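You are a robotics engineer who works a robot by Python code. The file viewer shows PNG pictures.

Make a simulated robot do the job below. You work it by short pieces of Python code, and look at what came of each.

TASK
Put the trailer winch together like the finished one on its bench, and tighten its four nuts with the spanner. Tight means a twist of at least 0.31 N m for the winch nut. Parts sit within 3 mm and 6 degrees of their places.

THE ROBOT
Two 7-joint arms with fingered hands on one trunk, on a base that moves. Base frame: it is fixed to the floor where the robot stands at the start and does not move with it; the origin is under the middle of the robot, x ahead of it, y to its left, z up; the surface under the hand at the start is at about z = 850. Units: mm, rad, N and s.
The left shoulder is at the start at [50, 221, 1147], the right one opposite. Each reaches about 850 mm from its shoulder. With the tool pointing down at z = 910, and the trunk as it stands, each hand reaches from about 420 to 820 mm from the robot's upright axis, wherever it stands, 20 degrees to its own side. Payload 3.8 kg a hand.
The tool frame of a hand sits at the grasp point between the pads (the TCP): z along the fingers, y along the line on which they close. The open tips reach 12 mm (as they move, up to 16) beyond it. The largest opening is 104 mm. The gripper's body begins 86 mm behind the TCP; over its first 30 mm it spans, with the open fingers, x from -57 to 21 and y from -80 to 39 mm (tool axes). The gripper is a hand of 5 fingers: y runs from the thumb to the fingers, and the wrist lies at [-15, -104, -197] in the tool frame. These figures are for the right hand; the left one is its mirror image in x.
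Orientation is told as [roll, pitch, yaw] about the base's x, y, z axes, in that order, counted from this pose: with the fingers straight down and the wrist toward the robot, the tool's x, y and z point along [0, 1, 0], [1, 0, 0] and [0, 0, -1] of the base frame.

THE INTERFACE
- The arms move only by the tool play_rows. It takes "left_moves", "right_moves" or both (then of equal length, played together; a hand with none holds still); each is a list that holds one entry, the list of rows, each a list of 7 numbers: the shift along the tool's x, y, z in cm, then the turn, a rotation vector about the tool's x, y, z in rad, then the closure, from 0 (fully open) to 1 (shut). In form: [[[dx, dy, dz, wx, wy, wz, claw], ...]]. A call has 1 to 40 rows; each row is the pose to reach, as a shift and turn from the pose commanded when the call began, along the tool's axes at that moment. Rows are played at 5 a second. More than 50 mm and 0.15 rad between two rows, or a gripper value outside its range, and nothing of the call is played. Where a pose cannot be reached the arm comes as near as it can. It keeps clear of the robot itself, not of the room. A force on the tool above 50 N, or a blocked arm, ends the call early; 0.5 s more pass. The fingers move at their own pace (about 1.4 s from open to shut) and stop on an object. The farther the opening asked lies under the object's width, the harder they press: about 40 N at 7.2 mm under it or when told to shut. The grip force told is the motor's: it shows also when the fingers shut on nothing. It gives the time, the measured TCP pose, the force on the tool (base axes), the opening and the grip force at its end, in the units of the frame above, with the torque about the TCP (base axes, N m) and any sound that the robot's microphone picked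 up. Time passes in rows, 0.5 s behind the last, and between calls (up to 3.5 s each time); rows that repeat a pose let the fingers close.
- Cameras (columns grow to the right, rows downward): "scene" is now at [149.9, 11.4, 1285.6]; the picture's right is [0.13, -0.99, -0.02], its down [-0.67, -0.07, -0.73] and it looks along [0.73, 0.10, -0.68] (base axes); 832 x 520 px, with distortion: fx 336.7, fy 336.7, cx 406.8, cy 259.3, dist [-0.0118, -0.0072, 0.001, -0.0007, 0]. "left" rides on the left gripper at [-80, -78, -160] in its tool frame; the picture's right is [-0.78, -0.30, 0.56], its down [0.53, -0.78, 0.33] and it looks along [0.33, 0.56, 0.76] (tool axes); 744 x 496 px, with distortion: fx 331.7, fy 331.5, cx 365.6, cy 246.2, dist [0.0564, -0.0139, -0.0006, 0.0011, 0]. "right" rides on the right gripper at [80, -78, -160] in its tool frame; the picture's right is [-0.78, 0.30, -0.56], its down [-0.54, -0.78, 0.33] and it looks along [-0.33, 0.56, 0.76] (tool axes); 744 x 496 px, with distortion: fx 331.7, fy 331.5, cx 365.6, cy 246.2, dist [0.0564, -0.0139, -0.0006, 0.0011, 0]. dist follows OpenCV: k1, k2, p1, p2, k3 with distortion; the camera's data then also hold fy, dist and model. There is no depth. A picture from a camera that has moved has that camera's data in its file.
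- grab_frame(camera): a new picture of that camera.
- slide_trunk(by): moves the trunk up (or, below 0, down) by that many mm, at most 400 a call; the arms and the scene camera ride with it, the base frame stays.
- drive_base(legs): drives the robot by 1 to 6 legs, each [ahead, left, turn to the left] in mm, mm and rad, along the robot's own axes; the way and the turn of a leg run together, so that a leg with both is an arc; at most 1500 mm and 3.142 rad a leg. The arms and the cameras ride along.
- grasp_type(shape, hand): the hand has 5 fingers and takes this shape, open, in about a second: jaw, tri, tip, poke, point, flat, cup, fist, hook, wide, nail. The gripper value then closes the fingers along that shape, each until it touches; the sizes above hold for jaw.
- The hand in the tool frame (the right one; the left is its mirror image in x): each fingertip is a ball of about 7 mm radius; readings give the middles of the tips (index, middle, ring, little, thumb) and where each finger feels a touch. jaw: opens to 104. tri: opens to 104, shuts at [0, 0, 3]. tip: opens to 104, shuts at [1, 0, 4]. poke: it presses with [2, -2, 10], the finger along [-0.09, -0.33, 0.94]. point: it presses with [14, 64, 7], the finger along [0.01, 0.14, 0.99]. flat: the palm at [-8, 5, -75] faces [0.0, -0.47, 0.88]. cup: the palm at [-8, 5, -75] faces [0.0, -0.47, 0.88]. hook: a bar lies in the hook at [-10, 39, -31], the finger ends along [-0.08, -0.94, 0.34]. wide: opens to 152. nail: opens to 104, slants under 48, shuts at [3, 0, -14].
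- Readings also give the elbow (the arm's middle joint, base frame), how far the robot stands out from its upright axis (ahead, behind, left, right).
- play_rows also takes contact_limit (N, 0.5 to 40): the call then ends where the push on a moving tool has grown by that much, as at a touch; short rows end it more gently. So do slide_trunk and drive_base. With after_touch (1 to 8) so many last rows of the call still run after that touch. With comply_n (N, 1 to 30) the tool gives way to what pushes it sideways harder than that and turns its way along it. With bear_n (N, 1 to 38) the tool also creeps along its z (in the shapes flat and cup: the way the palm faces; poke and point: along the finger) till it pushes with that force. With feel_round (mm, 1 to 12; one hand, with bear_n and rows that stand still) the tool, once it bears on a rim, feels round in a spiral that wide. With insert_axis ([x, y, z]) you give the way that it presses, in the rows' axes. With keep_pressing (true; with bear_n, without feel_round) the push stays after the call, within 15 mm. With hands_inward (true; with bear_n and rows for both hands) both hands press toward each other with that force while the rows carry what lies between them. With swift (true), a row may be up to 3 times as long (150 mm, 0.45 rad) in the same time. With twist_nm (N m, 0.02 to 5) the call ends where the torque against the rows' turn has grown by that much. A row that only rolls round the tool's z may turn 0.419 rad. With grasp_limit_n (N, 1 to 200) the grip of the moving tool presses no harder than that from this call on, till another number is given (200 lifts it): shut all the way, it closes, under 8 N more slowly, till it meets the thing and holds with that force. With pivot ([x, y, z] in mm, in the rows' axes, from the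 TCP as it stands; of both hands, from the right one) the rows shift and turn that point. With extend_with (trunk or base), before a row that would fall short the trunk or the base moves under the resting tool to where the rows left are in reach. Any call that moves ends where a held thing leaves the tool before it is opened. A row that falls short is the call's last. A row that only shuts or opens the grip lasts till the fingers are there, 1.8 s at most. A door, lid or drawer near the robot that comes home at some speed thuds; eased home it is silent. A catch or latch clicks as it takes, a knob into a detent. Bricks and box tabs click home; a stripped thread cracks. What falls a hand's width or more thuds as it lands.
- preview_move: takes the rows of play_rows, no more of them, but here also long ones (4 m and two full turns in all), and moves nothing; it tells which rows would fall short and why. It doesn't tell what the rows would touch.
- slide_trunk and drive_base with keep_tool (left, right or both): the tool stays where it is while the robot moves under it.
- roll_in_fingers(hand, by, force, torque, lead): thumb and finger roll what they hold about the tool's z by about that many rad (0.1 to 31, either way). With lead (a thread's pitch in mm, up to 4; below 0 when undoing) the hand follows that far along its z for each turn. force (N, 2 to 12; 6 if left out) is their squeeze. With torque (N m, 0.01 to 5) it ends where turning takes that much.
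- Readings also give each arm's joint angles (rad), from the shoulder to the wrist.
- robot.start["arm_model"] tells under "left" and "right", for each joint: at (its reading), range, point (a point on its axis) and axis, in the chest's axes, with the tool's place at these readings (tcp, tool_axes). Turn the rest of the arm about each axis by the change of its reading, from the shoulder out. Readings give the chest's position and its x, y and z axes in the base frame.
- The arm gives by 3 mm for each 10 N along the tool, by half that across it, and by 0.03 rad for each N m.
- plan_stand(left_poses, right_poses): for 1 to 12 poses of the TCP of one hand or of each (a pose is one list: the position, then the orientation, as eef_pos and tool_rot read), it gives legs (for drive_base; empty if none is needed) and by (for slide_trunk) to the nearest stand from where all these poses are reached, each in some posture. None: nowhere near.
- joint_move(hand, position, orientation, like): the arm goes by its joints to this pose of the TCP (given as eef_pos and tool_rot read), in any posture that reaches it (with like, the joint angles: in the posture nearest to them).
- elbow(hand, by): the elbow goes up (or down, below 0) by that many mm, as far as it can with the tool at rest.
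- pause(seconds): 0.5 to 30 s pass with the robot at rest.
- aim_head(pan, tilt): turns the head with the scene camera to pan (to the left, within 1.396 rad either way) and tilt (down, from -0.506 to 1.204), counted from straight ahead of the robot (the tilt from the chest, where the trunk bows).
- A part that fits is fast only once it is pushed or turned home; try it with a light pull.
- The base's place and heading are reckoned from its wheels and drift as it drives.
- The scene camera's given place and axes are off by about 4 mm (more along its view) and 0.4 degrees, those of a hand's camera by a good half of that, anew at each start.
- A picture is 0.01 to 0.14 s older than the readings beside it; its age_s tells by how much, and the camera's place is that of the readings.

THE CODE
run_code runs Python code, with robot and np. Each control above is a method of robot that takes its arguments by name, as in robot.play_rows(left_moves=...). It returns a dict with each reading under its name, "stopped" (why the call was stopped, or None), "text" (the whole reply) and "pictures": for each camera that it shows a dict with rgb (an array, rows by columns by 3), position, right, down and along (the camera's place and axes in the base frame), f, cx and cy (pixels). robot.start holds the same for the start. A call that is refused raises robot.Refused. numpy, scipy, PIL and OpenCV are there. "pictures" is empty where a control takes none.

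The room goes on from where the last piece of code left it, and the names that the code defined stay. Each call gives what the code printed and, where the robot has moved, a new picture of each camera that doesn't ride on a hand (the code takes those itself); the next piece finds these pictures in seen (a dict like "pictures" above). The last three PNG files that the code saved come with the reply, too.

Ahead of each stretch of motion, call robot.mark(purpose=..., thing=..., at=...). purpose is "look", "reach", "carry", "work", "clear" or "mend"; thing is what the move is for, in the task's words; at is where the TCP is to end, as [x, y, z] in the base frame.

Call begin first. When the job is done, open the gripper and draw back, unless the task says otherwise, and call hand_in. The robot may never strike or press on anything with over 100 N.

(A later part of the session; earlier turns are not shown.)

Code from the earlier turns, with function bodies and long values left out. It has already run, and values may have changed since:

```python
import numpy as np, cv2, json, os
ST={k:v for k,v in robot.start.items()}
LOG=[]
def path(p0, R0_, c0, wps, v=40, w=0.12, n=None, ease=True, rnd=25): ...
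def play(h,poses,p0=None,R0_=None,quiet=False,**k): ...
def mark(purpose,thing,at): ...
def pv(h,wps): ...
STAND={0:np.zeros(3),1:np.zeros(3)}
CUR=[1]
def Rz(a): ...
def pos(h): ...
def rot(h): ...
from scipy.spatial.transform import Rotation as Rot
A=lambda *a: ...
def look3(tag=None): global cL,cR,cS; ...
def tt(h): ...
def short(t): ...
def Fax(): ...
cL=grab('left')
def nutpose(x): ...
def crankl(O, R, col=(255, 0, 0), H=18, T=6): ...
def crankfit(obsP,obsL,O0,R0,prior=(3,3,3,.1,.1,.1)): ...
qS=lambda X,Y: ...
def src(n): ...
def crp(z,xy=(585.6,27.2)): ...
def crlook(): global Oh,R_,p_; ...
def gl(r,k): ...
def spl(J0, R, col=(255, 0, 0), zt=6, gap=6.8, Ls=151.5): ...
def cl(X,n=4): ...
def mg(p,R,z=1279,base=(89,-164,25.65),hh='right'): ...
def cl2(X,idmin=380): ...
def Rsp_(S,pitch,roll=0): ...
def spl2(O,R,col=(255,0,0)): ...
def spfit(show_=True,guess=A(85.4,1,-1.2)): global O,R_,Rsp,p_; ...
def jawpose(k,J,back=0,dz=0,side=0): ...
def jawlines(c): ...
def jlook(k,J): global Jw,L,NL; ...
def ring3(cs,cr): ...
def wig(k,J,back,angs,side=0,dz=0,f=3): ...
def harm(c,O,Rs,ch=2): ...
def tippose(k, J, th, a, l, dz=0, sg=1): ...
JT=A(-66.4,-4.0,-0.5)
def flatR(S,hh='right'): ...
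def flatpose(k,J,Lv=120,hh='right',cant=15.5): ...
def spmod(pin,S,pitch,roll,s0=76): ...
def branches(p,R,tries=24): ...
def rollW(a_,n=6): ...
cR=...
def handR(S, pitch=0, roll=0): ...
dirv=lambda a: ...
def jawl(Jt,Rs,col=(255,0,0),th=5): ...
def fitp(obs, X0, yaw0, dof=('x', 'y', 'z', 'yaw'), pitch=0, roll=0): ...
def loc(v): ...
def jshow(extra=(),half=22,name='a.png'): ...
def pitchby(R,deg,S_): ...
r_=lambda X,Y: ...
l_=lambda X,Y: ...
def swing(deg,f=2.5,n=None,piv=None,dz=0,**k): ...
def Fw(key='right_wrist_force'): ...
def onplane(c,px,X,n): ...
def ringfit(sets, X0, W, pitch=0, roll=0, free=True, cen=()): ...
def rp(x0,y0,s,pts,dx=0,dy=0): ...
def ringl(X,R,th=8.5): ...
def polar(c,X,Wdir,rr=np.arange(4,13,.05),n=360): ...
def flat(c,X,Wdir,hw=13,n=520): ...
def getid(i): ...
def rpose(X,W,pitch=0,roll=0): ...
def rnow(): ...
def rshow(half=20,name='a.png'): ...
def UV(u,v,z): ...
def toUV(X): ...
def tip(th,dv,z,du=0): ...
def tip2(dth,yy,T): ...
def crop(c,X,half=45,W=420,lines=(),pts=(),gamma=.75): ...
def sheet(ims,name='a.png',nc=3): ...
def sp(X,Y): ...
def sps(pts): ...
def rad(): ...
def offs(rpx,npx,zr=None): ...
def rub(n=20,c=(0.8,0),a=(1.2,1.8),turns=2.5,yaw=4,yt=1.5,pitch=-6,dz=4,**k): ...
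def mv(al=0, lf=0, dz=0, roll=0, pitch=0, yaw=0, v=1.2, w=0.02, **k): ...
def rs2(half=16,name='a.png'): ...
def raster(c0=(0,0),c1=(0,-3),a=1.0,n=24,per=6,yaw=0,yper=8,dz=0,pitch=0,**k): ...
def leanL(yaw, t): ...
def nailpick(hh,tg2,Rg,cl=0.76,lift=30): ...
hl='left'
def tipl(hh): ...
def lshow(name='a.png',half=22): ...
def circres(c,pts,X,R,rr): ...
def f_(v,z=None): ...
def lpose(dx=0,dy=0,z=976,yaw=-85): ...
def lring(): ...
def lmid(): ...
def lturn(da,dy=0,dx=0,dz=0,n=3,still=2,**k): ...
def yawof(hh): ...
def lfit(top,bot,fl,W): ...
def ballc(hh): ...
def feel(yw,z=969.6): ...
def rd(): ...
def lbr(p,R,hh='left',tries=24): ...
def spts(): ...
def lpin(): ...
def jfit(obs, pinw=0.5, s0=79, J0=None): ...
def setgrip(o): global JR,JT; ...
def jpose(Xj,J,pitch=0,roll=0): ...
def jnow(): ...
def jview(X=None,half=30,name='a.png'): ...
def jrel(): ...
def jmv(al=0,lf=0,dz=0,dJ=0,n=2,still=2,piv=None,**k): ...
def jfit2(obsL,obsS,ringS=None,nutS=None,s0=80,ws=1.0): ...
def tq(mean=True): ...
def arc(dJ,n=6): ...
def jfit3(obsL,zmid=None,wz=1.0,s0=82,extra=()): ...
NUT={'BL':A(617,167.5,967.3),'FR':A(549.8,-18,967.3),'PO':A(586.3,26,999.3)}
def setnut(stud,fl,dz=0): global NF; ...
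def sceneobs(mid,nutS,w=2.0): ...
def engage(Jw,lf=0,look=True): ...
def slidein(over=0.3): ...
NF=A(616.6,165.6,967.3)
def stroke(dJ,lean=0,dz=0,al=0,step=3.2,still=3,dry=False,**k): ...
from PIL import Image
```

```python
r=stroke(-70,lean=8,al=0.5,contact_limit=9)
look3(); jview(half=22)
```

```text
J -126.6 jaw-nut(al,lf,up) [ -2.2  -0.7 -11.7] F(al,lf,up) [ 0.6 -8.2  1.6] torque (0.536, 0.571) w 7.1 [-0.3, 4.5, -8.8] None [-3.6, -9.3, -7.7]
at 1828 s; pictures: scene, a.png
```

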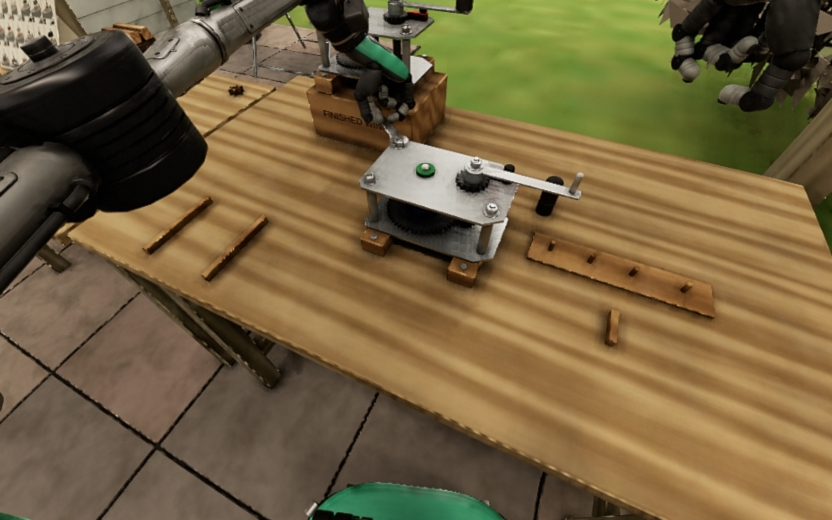

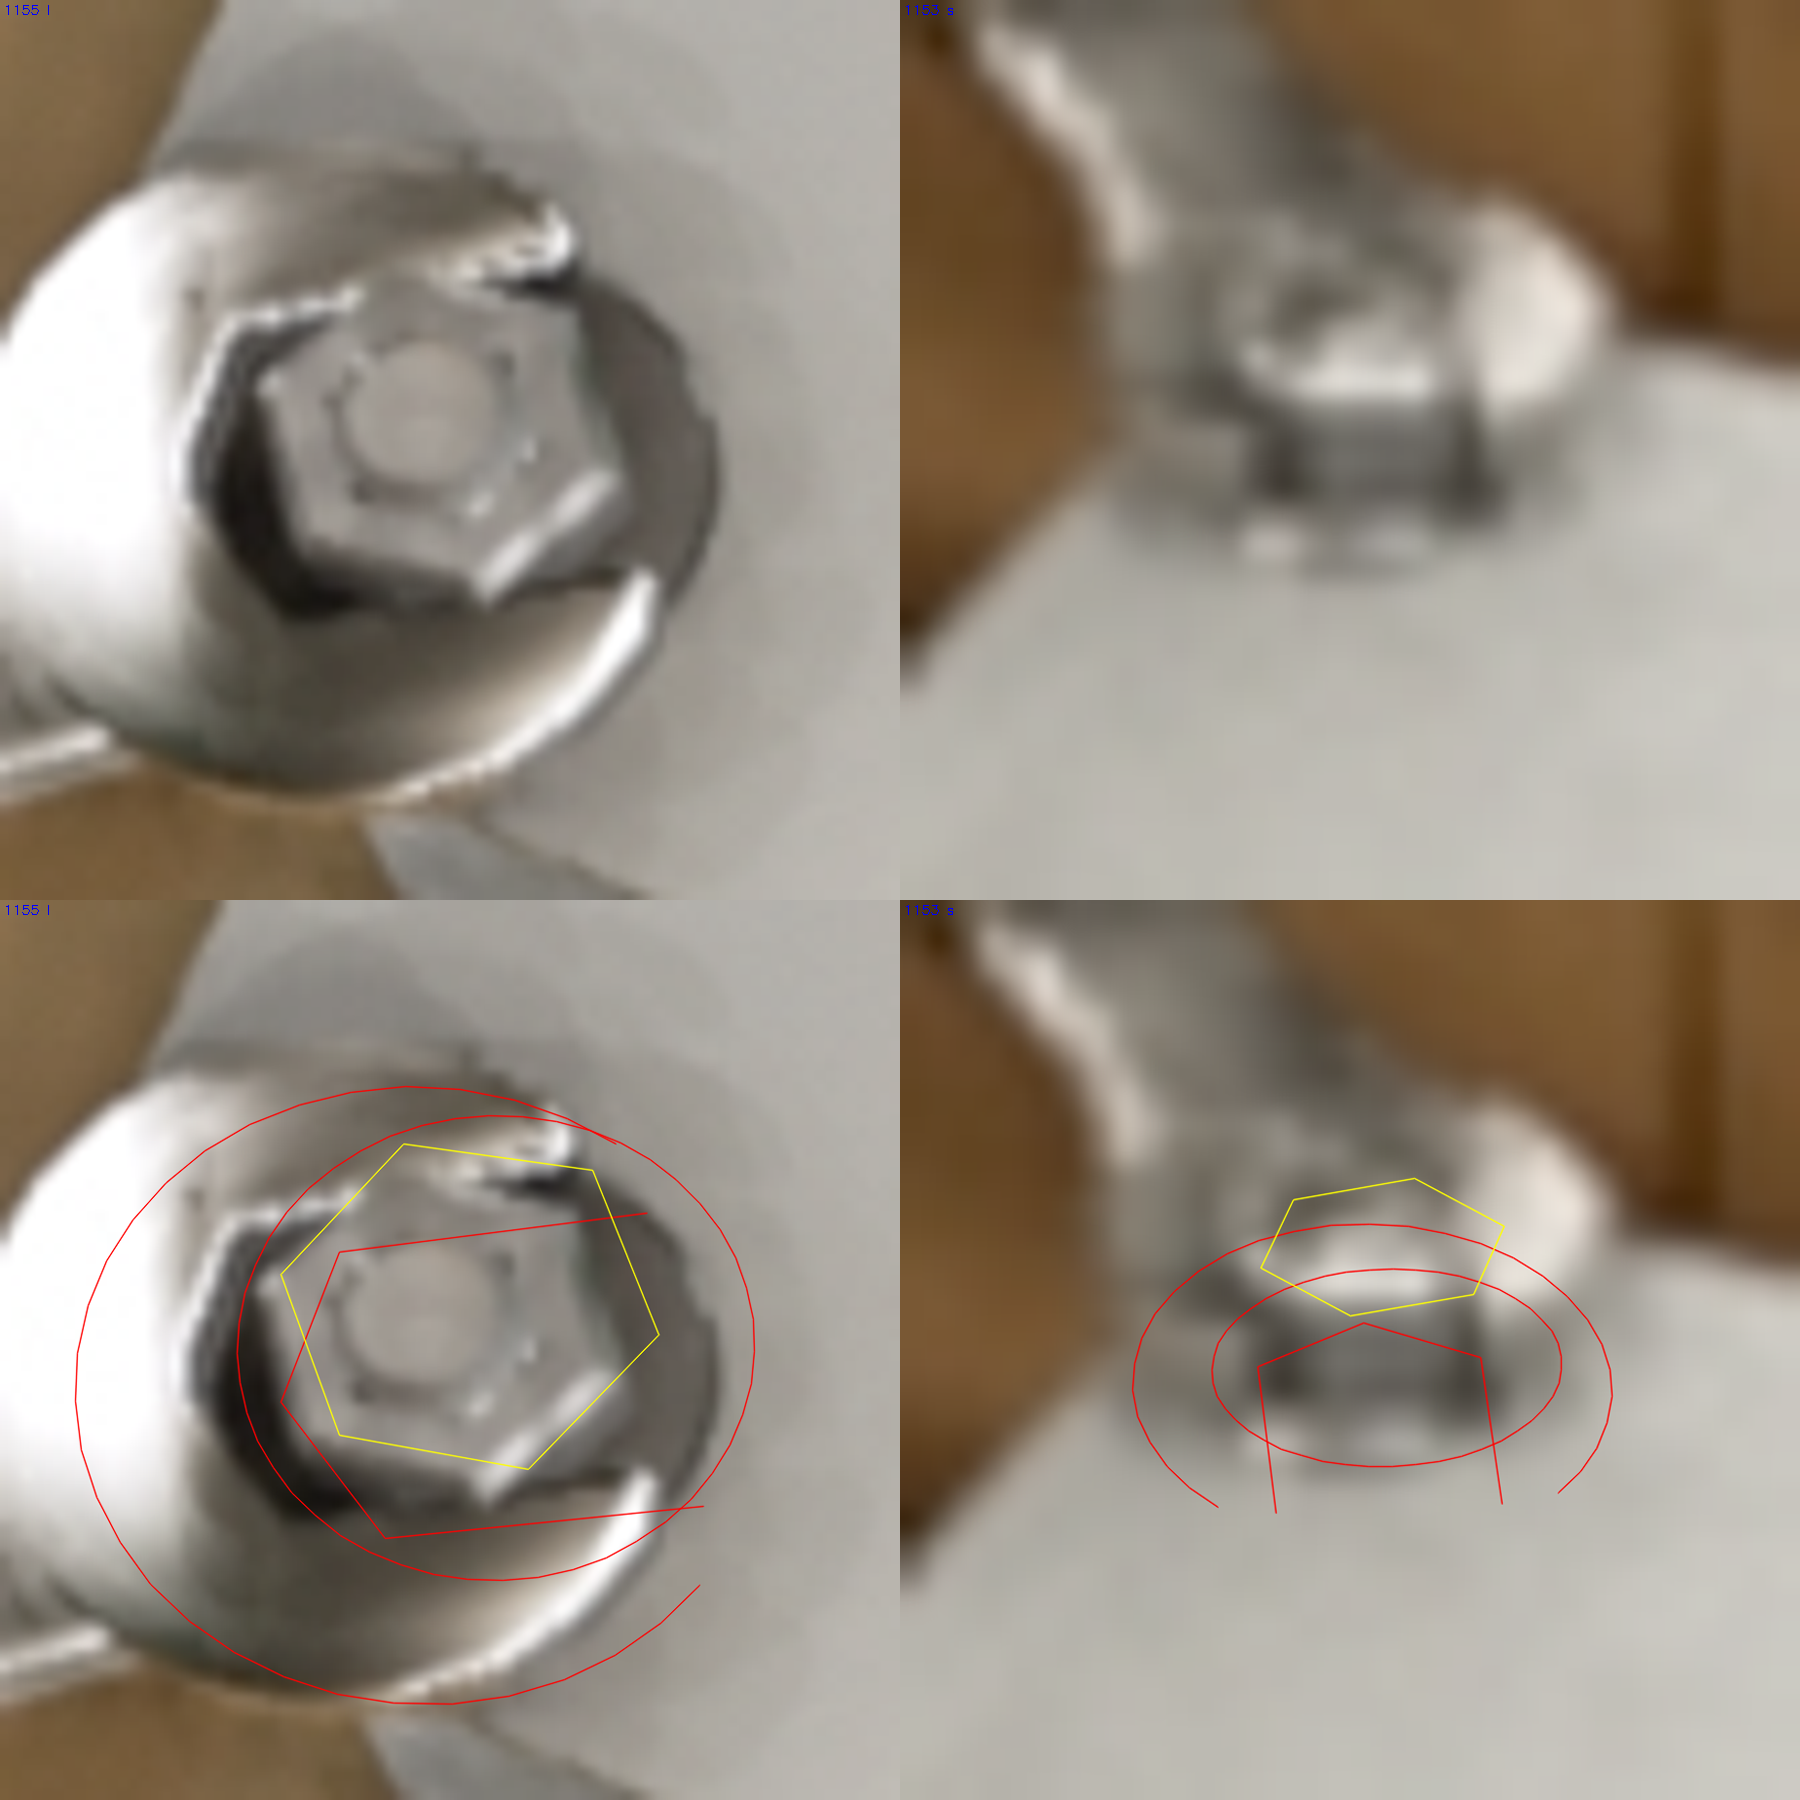

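```python
Xj,Rj=jnow(); ring=NF+153*dirv(-126.6+180+3); print(toUV(ring))
sheet([crop(cS,(ring+NF)/2,110,900),crop(cR,(ring+NF)/2,130,900)],'a.png',2)
Image.fromarray(cL['rgb']).save('c.png'); Image.fromarray(cR['rgb']).save('b.png')
print(LOG[-1] if isinstance(LOG[-1],str) else '')
```

```text
[148.1 178.7 967.3]
at 1828 s; pictures: a.png, c.png, b.png
```

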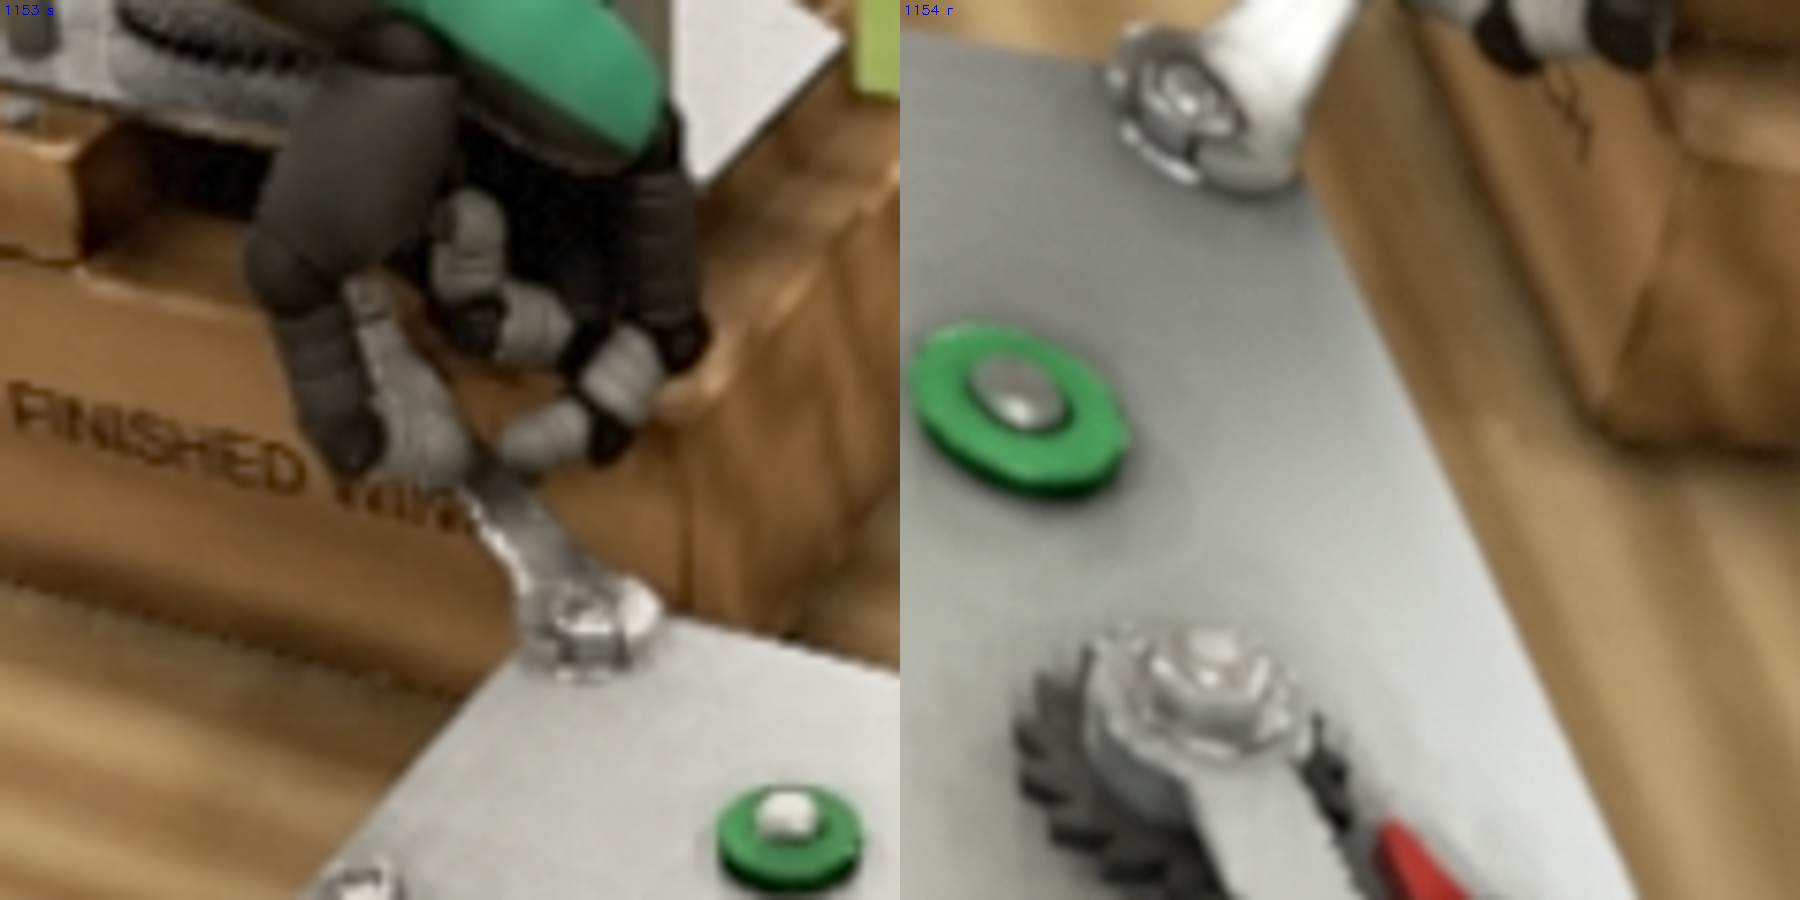

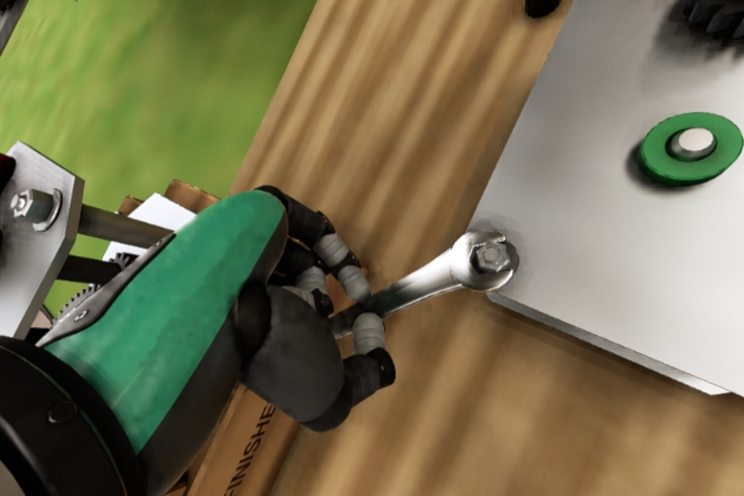

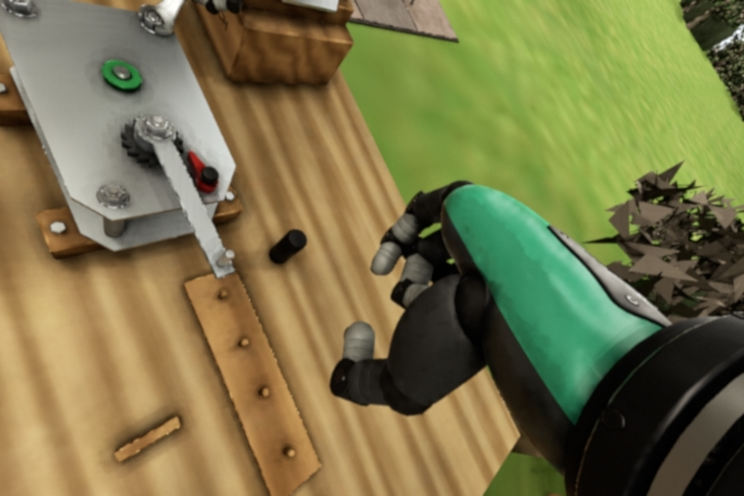

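```python
Z=Rz(STAND[CUR[0]][2]); F=Z@A(*ST['left_mean force']); T=Z@A(*ST['left_wrist_torque']); print(F,T,np.cross((lpin()-pos(hl))/1000,F)); print({k:v for k,v in ST.items() if 'left' in k and ('touch' in k or 'grip' in k)})
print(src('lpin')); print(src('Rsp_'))
print(NUT, toUV(A(*NUT['PO'])))
```

```text
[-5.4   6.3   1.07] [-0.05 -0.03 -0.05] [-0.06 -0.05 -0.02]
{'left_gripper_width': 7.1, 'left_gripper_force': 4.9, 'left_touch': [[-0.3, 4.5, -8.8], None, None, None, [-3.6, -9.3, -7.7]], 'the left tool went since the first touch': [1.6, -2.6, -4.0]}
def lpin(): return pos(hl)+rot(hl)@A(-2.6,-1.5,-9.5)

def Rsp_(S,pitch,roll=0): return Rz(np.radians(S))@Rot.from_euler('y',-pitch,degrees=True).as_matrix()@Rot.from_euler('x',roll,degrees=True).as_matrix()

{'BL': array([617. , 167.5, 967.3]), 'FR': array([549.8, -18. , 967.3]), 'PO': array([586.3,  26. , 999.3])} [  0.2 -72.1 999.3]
at 1828 s; pictures: none, as the robot has not moved
```

```python
JR0,JT0=JR.copy(),JT.copy()
def relean(deg):
    global JR,JT
    Xj,Rj=jnow(); J0=np.degrees(np.arctan2(Rj[1,0],Rj[0,0])); Ln=Rot.from_rotvec(dirv(J0+90)*np.radians(-deg)).as_matrix(); pin=lpin()
    JT=rot(hl).T@(pin+Ln@(Xj-pin)-pos(hl)); JR=rot(hl).T@Ln@Rj
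relean(8); print(jrel())
mark('clear','spanner',pos(hl))
r=jmv(dJ=7,n=3,still=2); print(tq())
```

```text
J -126.6 jaw-nut(al,lf,up) [-1.5 -0.5 -2.2] F(al,lf,up) [ 0.6 -8.2  1.6]
J -119.6 jaw-nut(al,lf,up) [-1.2  3.5 -1. ] F(al,lf,up) [ 0.3 -1.2  0. ] mean [-1.1 -1.1 -1. ] w 7.8 [-1.7, 6.0, -8.6] None [-4.5, -8.3, -8.1] 
(0.011, 0.06)
at 1829 s; pictures: scene
```

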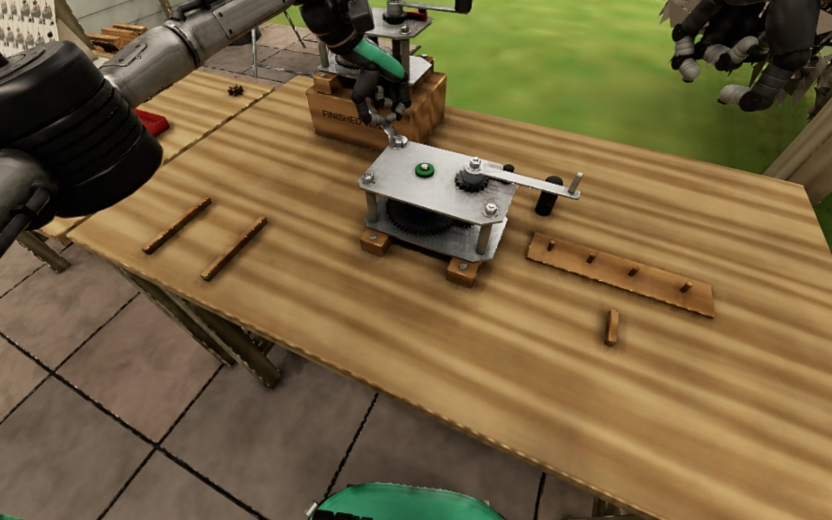

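```python
look3(); jview(half=22)
PO=NUT['PO'].copy()
Xj,Rj=jnow()
print(short(pv(hl,[(pos(hl)-12*dirv(-135),rot(hl))])))
for J_ in [-8.5,-38,-68.5,-100,-128]:
    p_,R_=jpose(PO,J_); print(J_,p_,short(pv(hl,[(pos(hl)+A(-30,-30,50),rot(hl)),jpose(PO+A(0,40,20),-60),(p_,R_)])))
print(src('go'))
```

```text
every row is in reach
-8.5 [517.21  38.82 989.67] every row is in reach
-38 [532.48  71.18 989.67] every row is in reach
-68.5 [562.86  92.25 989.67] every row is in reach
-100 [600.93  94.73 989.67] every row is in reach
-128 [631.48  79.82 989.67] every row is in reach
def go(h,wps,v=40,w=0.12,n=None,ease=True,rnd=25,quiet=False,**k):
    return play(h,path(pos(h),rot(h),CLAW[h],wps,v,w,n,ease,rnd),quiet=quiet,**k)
at 1829 s; pictures: scene, a.png
```

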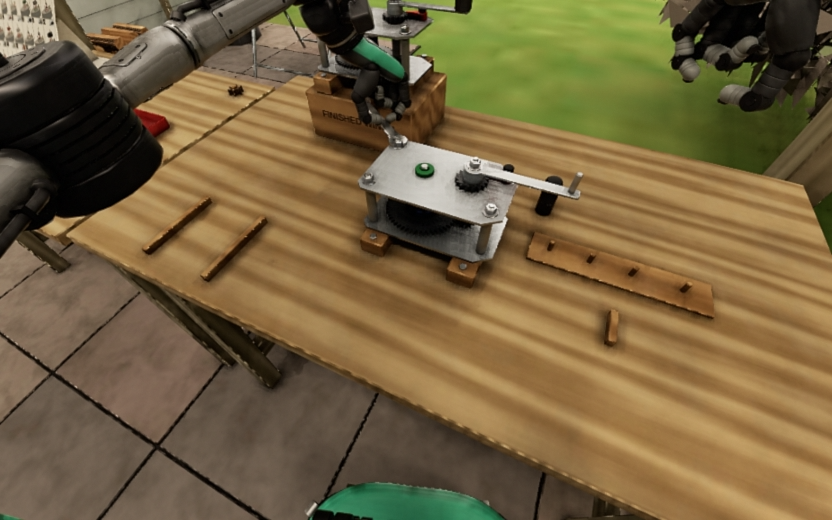

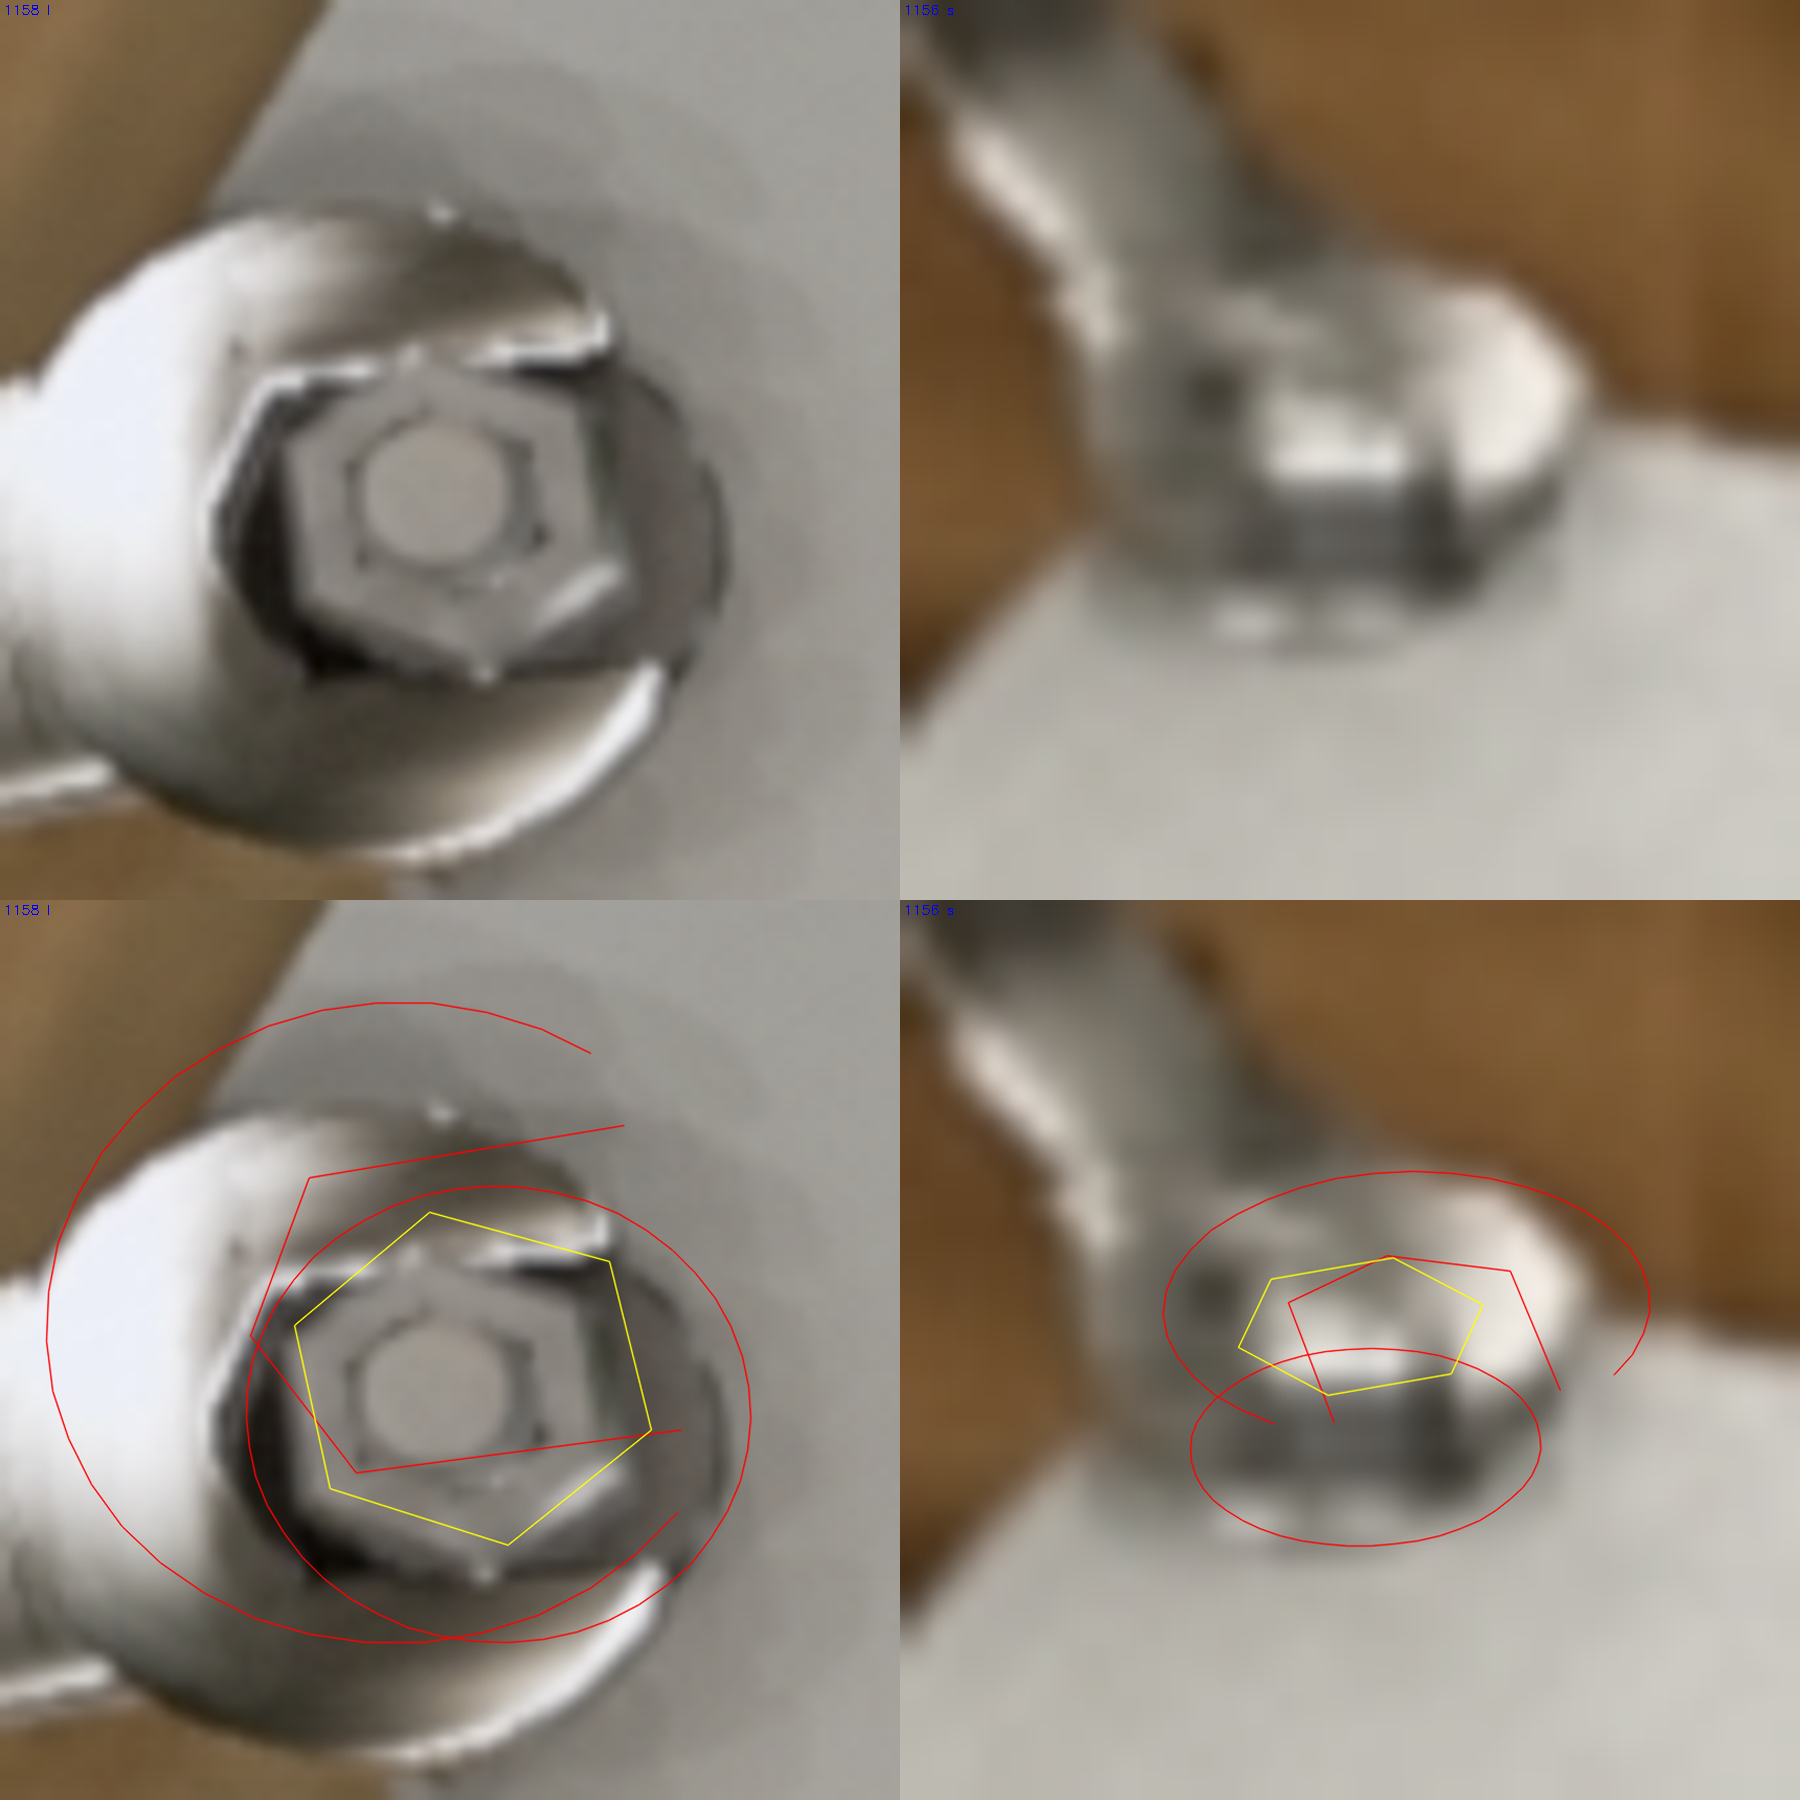

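```python
mark('clear','spanner',pos(hl)-11*dirv(-137)+A(0,0,8))
p0=pos(hl); R0=rot(hl); dj=dirv(-137); dl=dirv(-47)
r=play(hl,[(p0-s_*dj-l_*dl+A(0,0,z_),R0,1) for s_,l_,z_ in [(1.5,1,0.3),(4,1.5,0.8),(7,1.5,1.8),(9.5,1.5,3.5),(11,1.5,6),(11.5,1.5,10),(11,1.5,14)]],quiet=True,contact_limit=4)
print(r['stopped'],jrel(),tt(hl),ST['left_gripper_width'])
look3(); jview(half=25)
```

```text
None J -119.5 jaw-nut(al,lf,up) [-11.    2.2  14.2] F(al,lf,up) [-0.3 -0.3 -0.1] [-2.7, 4.9, -9.8] None [-1.5, -7.3, -8.0] 7.8
at 1831 s; pictures: scene, a.png
```

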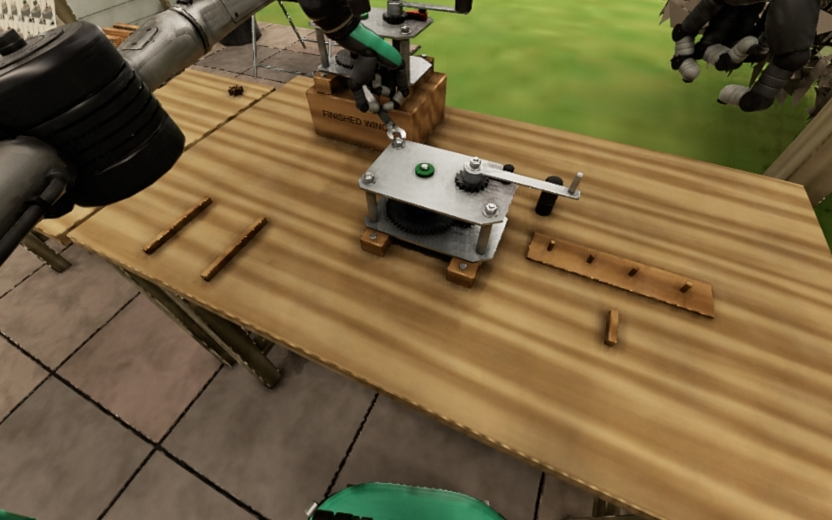

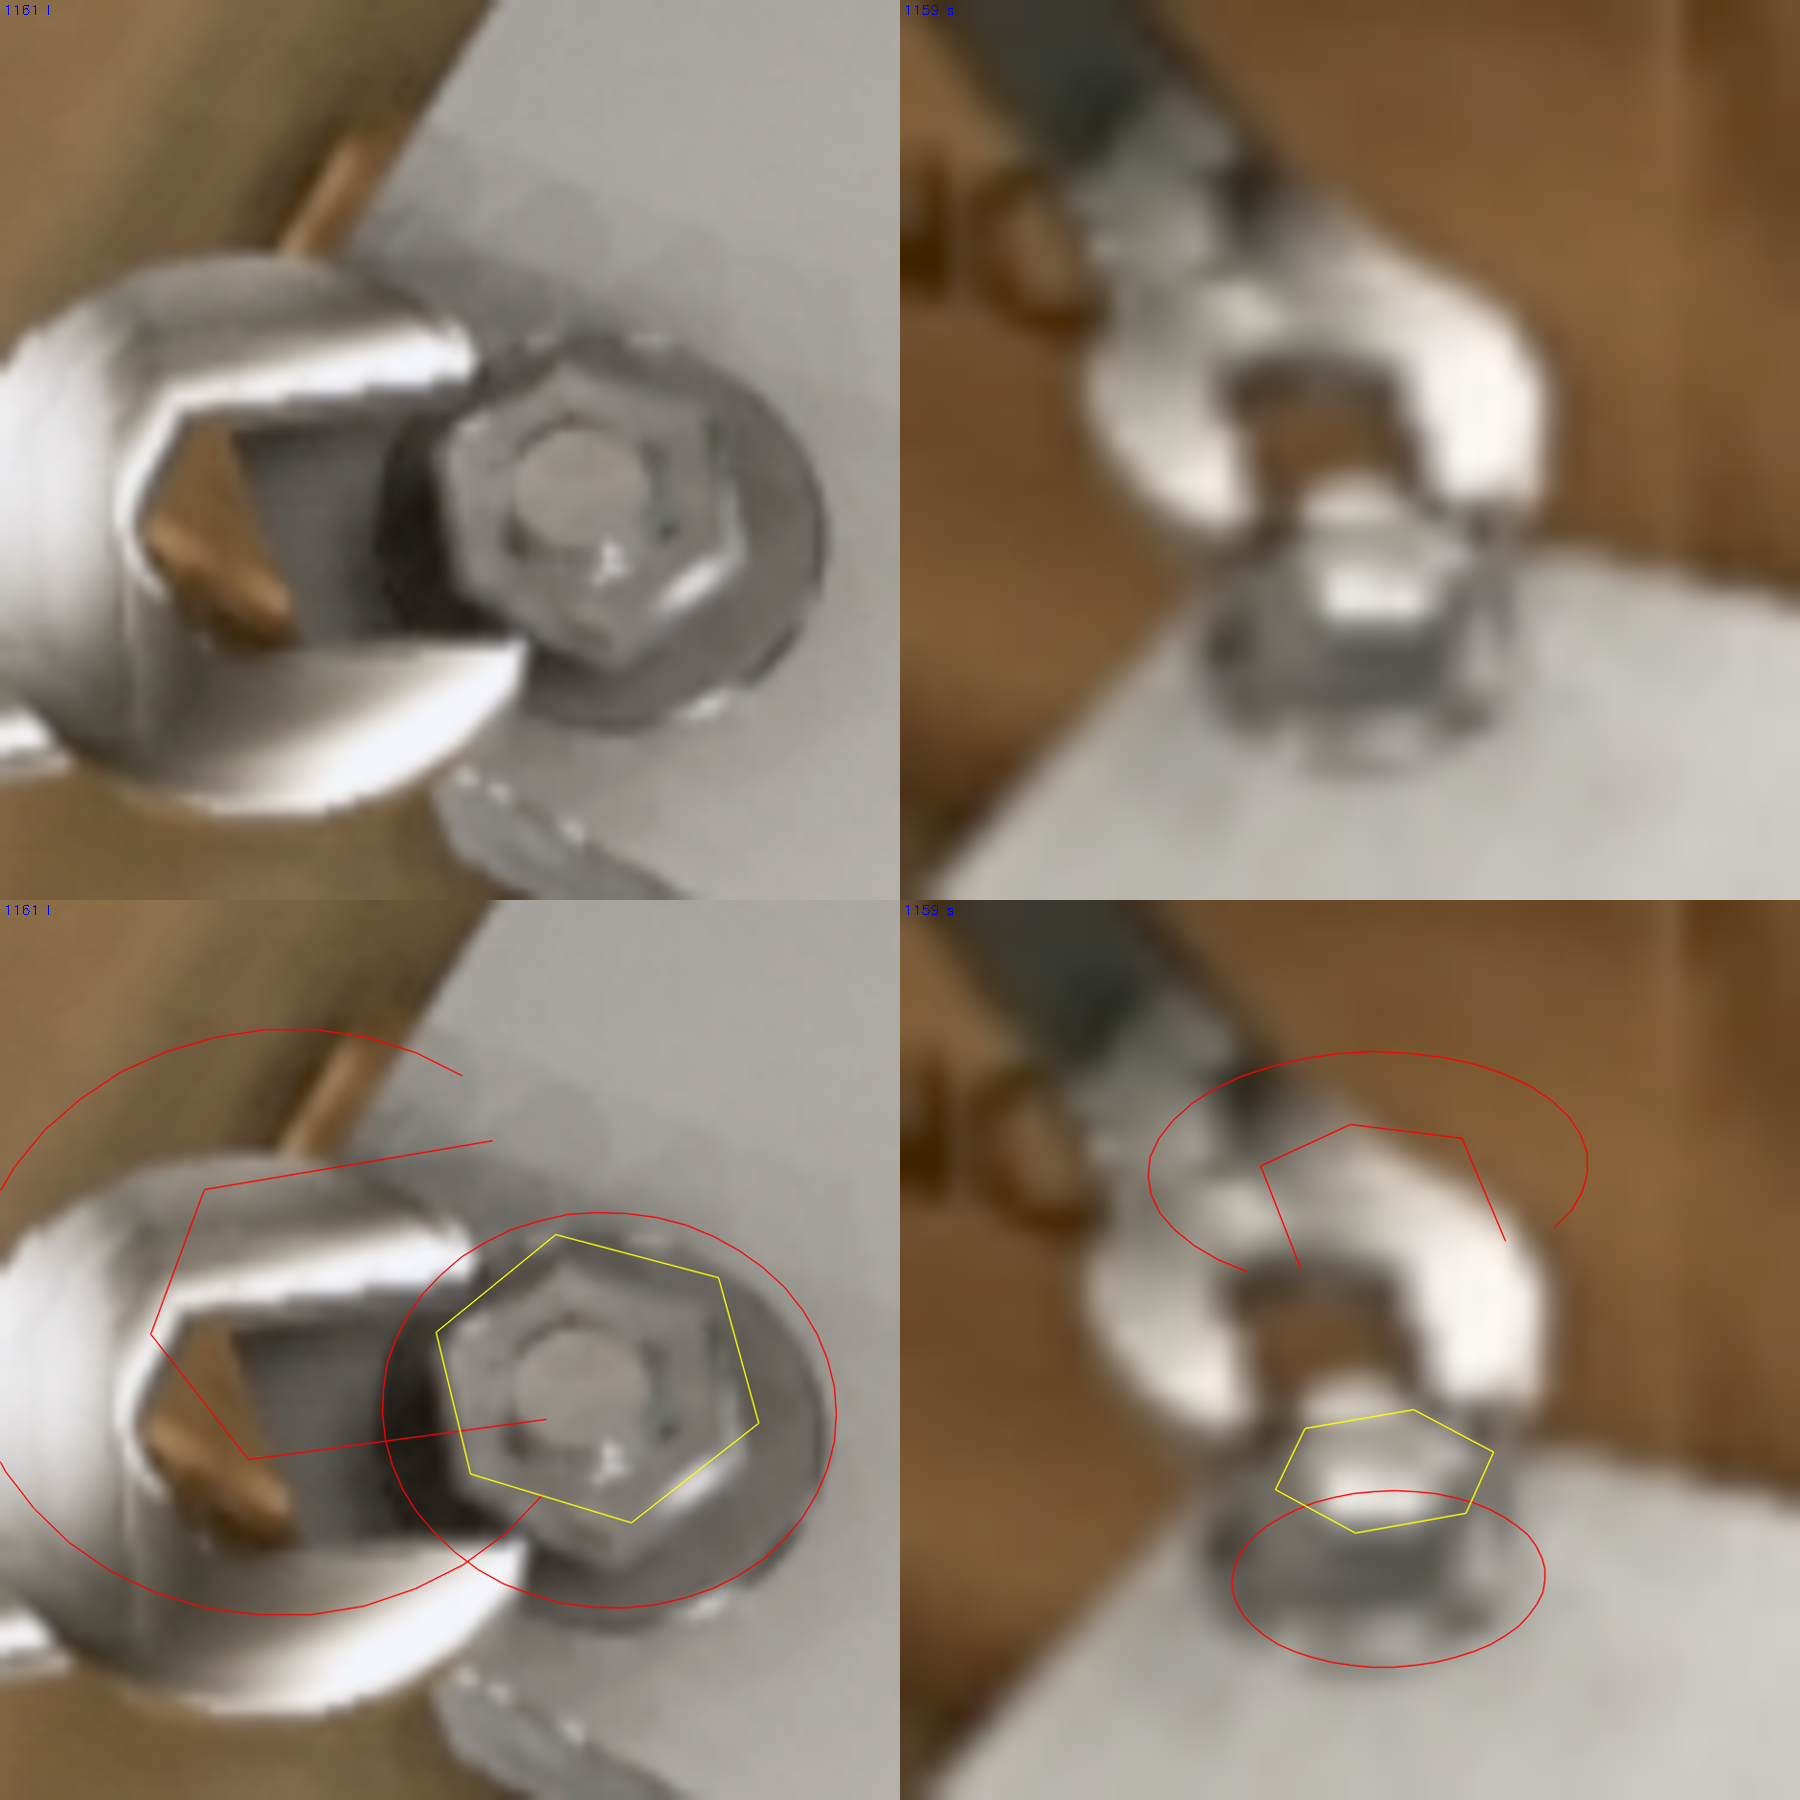

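```python
setnut((578,487),(600,530))
obs=[(474,378,'tipL'),(182,412,'inL'),(136,525,'throat'),(228,657,'inR'),(527,640,'tipR')]
o=jfit3(obs,extra=sceneobs((1330,440),(1368,560)),s0=85)
o2=jfit3(obs,s0=85)
print(lpin(),pos(hl),NF)
```

```text
nut [616.71 167.13 973.3 ] [616.22 167.03 963.  ]
scene off [ 0.09 -0.37]
J -120.7 pitch -10.6 roll -1.8 s 87.1 jaw centre [626.4 176.7 969.6] res [-0.7  0.2  1.6 -0.7  0.7  1.   0.4 -0.  -1.7 -0.3  0.4 -0.5  0.2 -0.3 -0.  -0.3  0. ]
J -121.2 pitch -7.6 roll -3.0 s 87.5 jaw centre [625.4 176.9 973.6] res [-0.2 -0.4  1.4 -1.   0.2  1.1 -0.1  0.3 -1.3 -0.1  0.2 -0.5  0.2 -0.4  0. ]
[662.31 230.34 981.87] [663.04 232.13 972.1 ] [616.47 167.08 967.3 ]
at 1831 s; pictures: none, as the robot has not moved
```

```python
om=(None,o[1],(o[2]+o2[2])/2)
om=(None,Rsp_(-121,-9,-2.4),(o[2]+o2[2])/2); setgrip(om)
NF=PO.copy(); Jn=6
pH,RH=jpose(NF-23*dirv(-24)+A(0,0,9),-8.5)
w1=(pos(hl)+A(-1,-1,16),rot(hl),1); w2=(*jpose(A(598,135,1008),-85),1); w3=(*jpose(A(566,62,1016),-35),1)
rows=path(pos(hl),rot(hl),1,[w1,w2,w3,(pH,RH,1)],16,0.085,None,True,12)
print(len(rows),short(pv(hl,[(a_,b_) for a_,b_,c_ in rows])),pH)
mark('carry','spanner',pH)
r=play(hl,rows,quiet=True); print(r['stopped'],jrel(),tt(hl),ST['left_gripper_width'])
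look3(); jview(half=28)
```

```text
27 every row is in reach [500.74  48.79 998.53]
stopped in row 17 (left hand): the held thing left the tool; the commanded pose is now the measured one J -57.5 jaw-nut(al,lf,up) [-61.1  16.2  11.8] F(al,lf,up) [-0.2  0.5 -1. ] [-2.7, 4.9, -9.8] None [-1.5, -7.3, -8.0] 0.0
at 1835 s; pictures: scene, a.png
```

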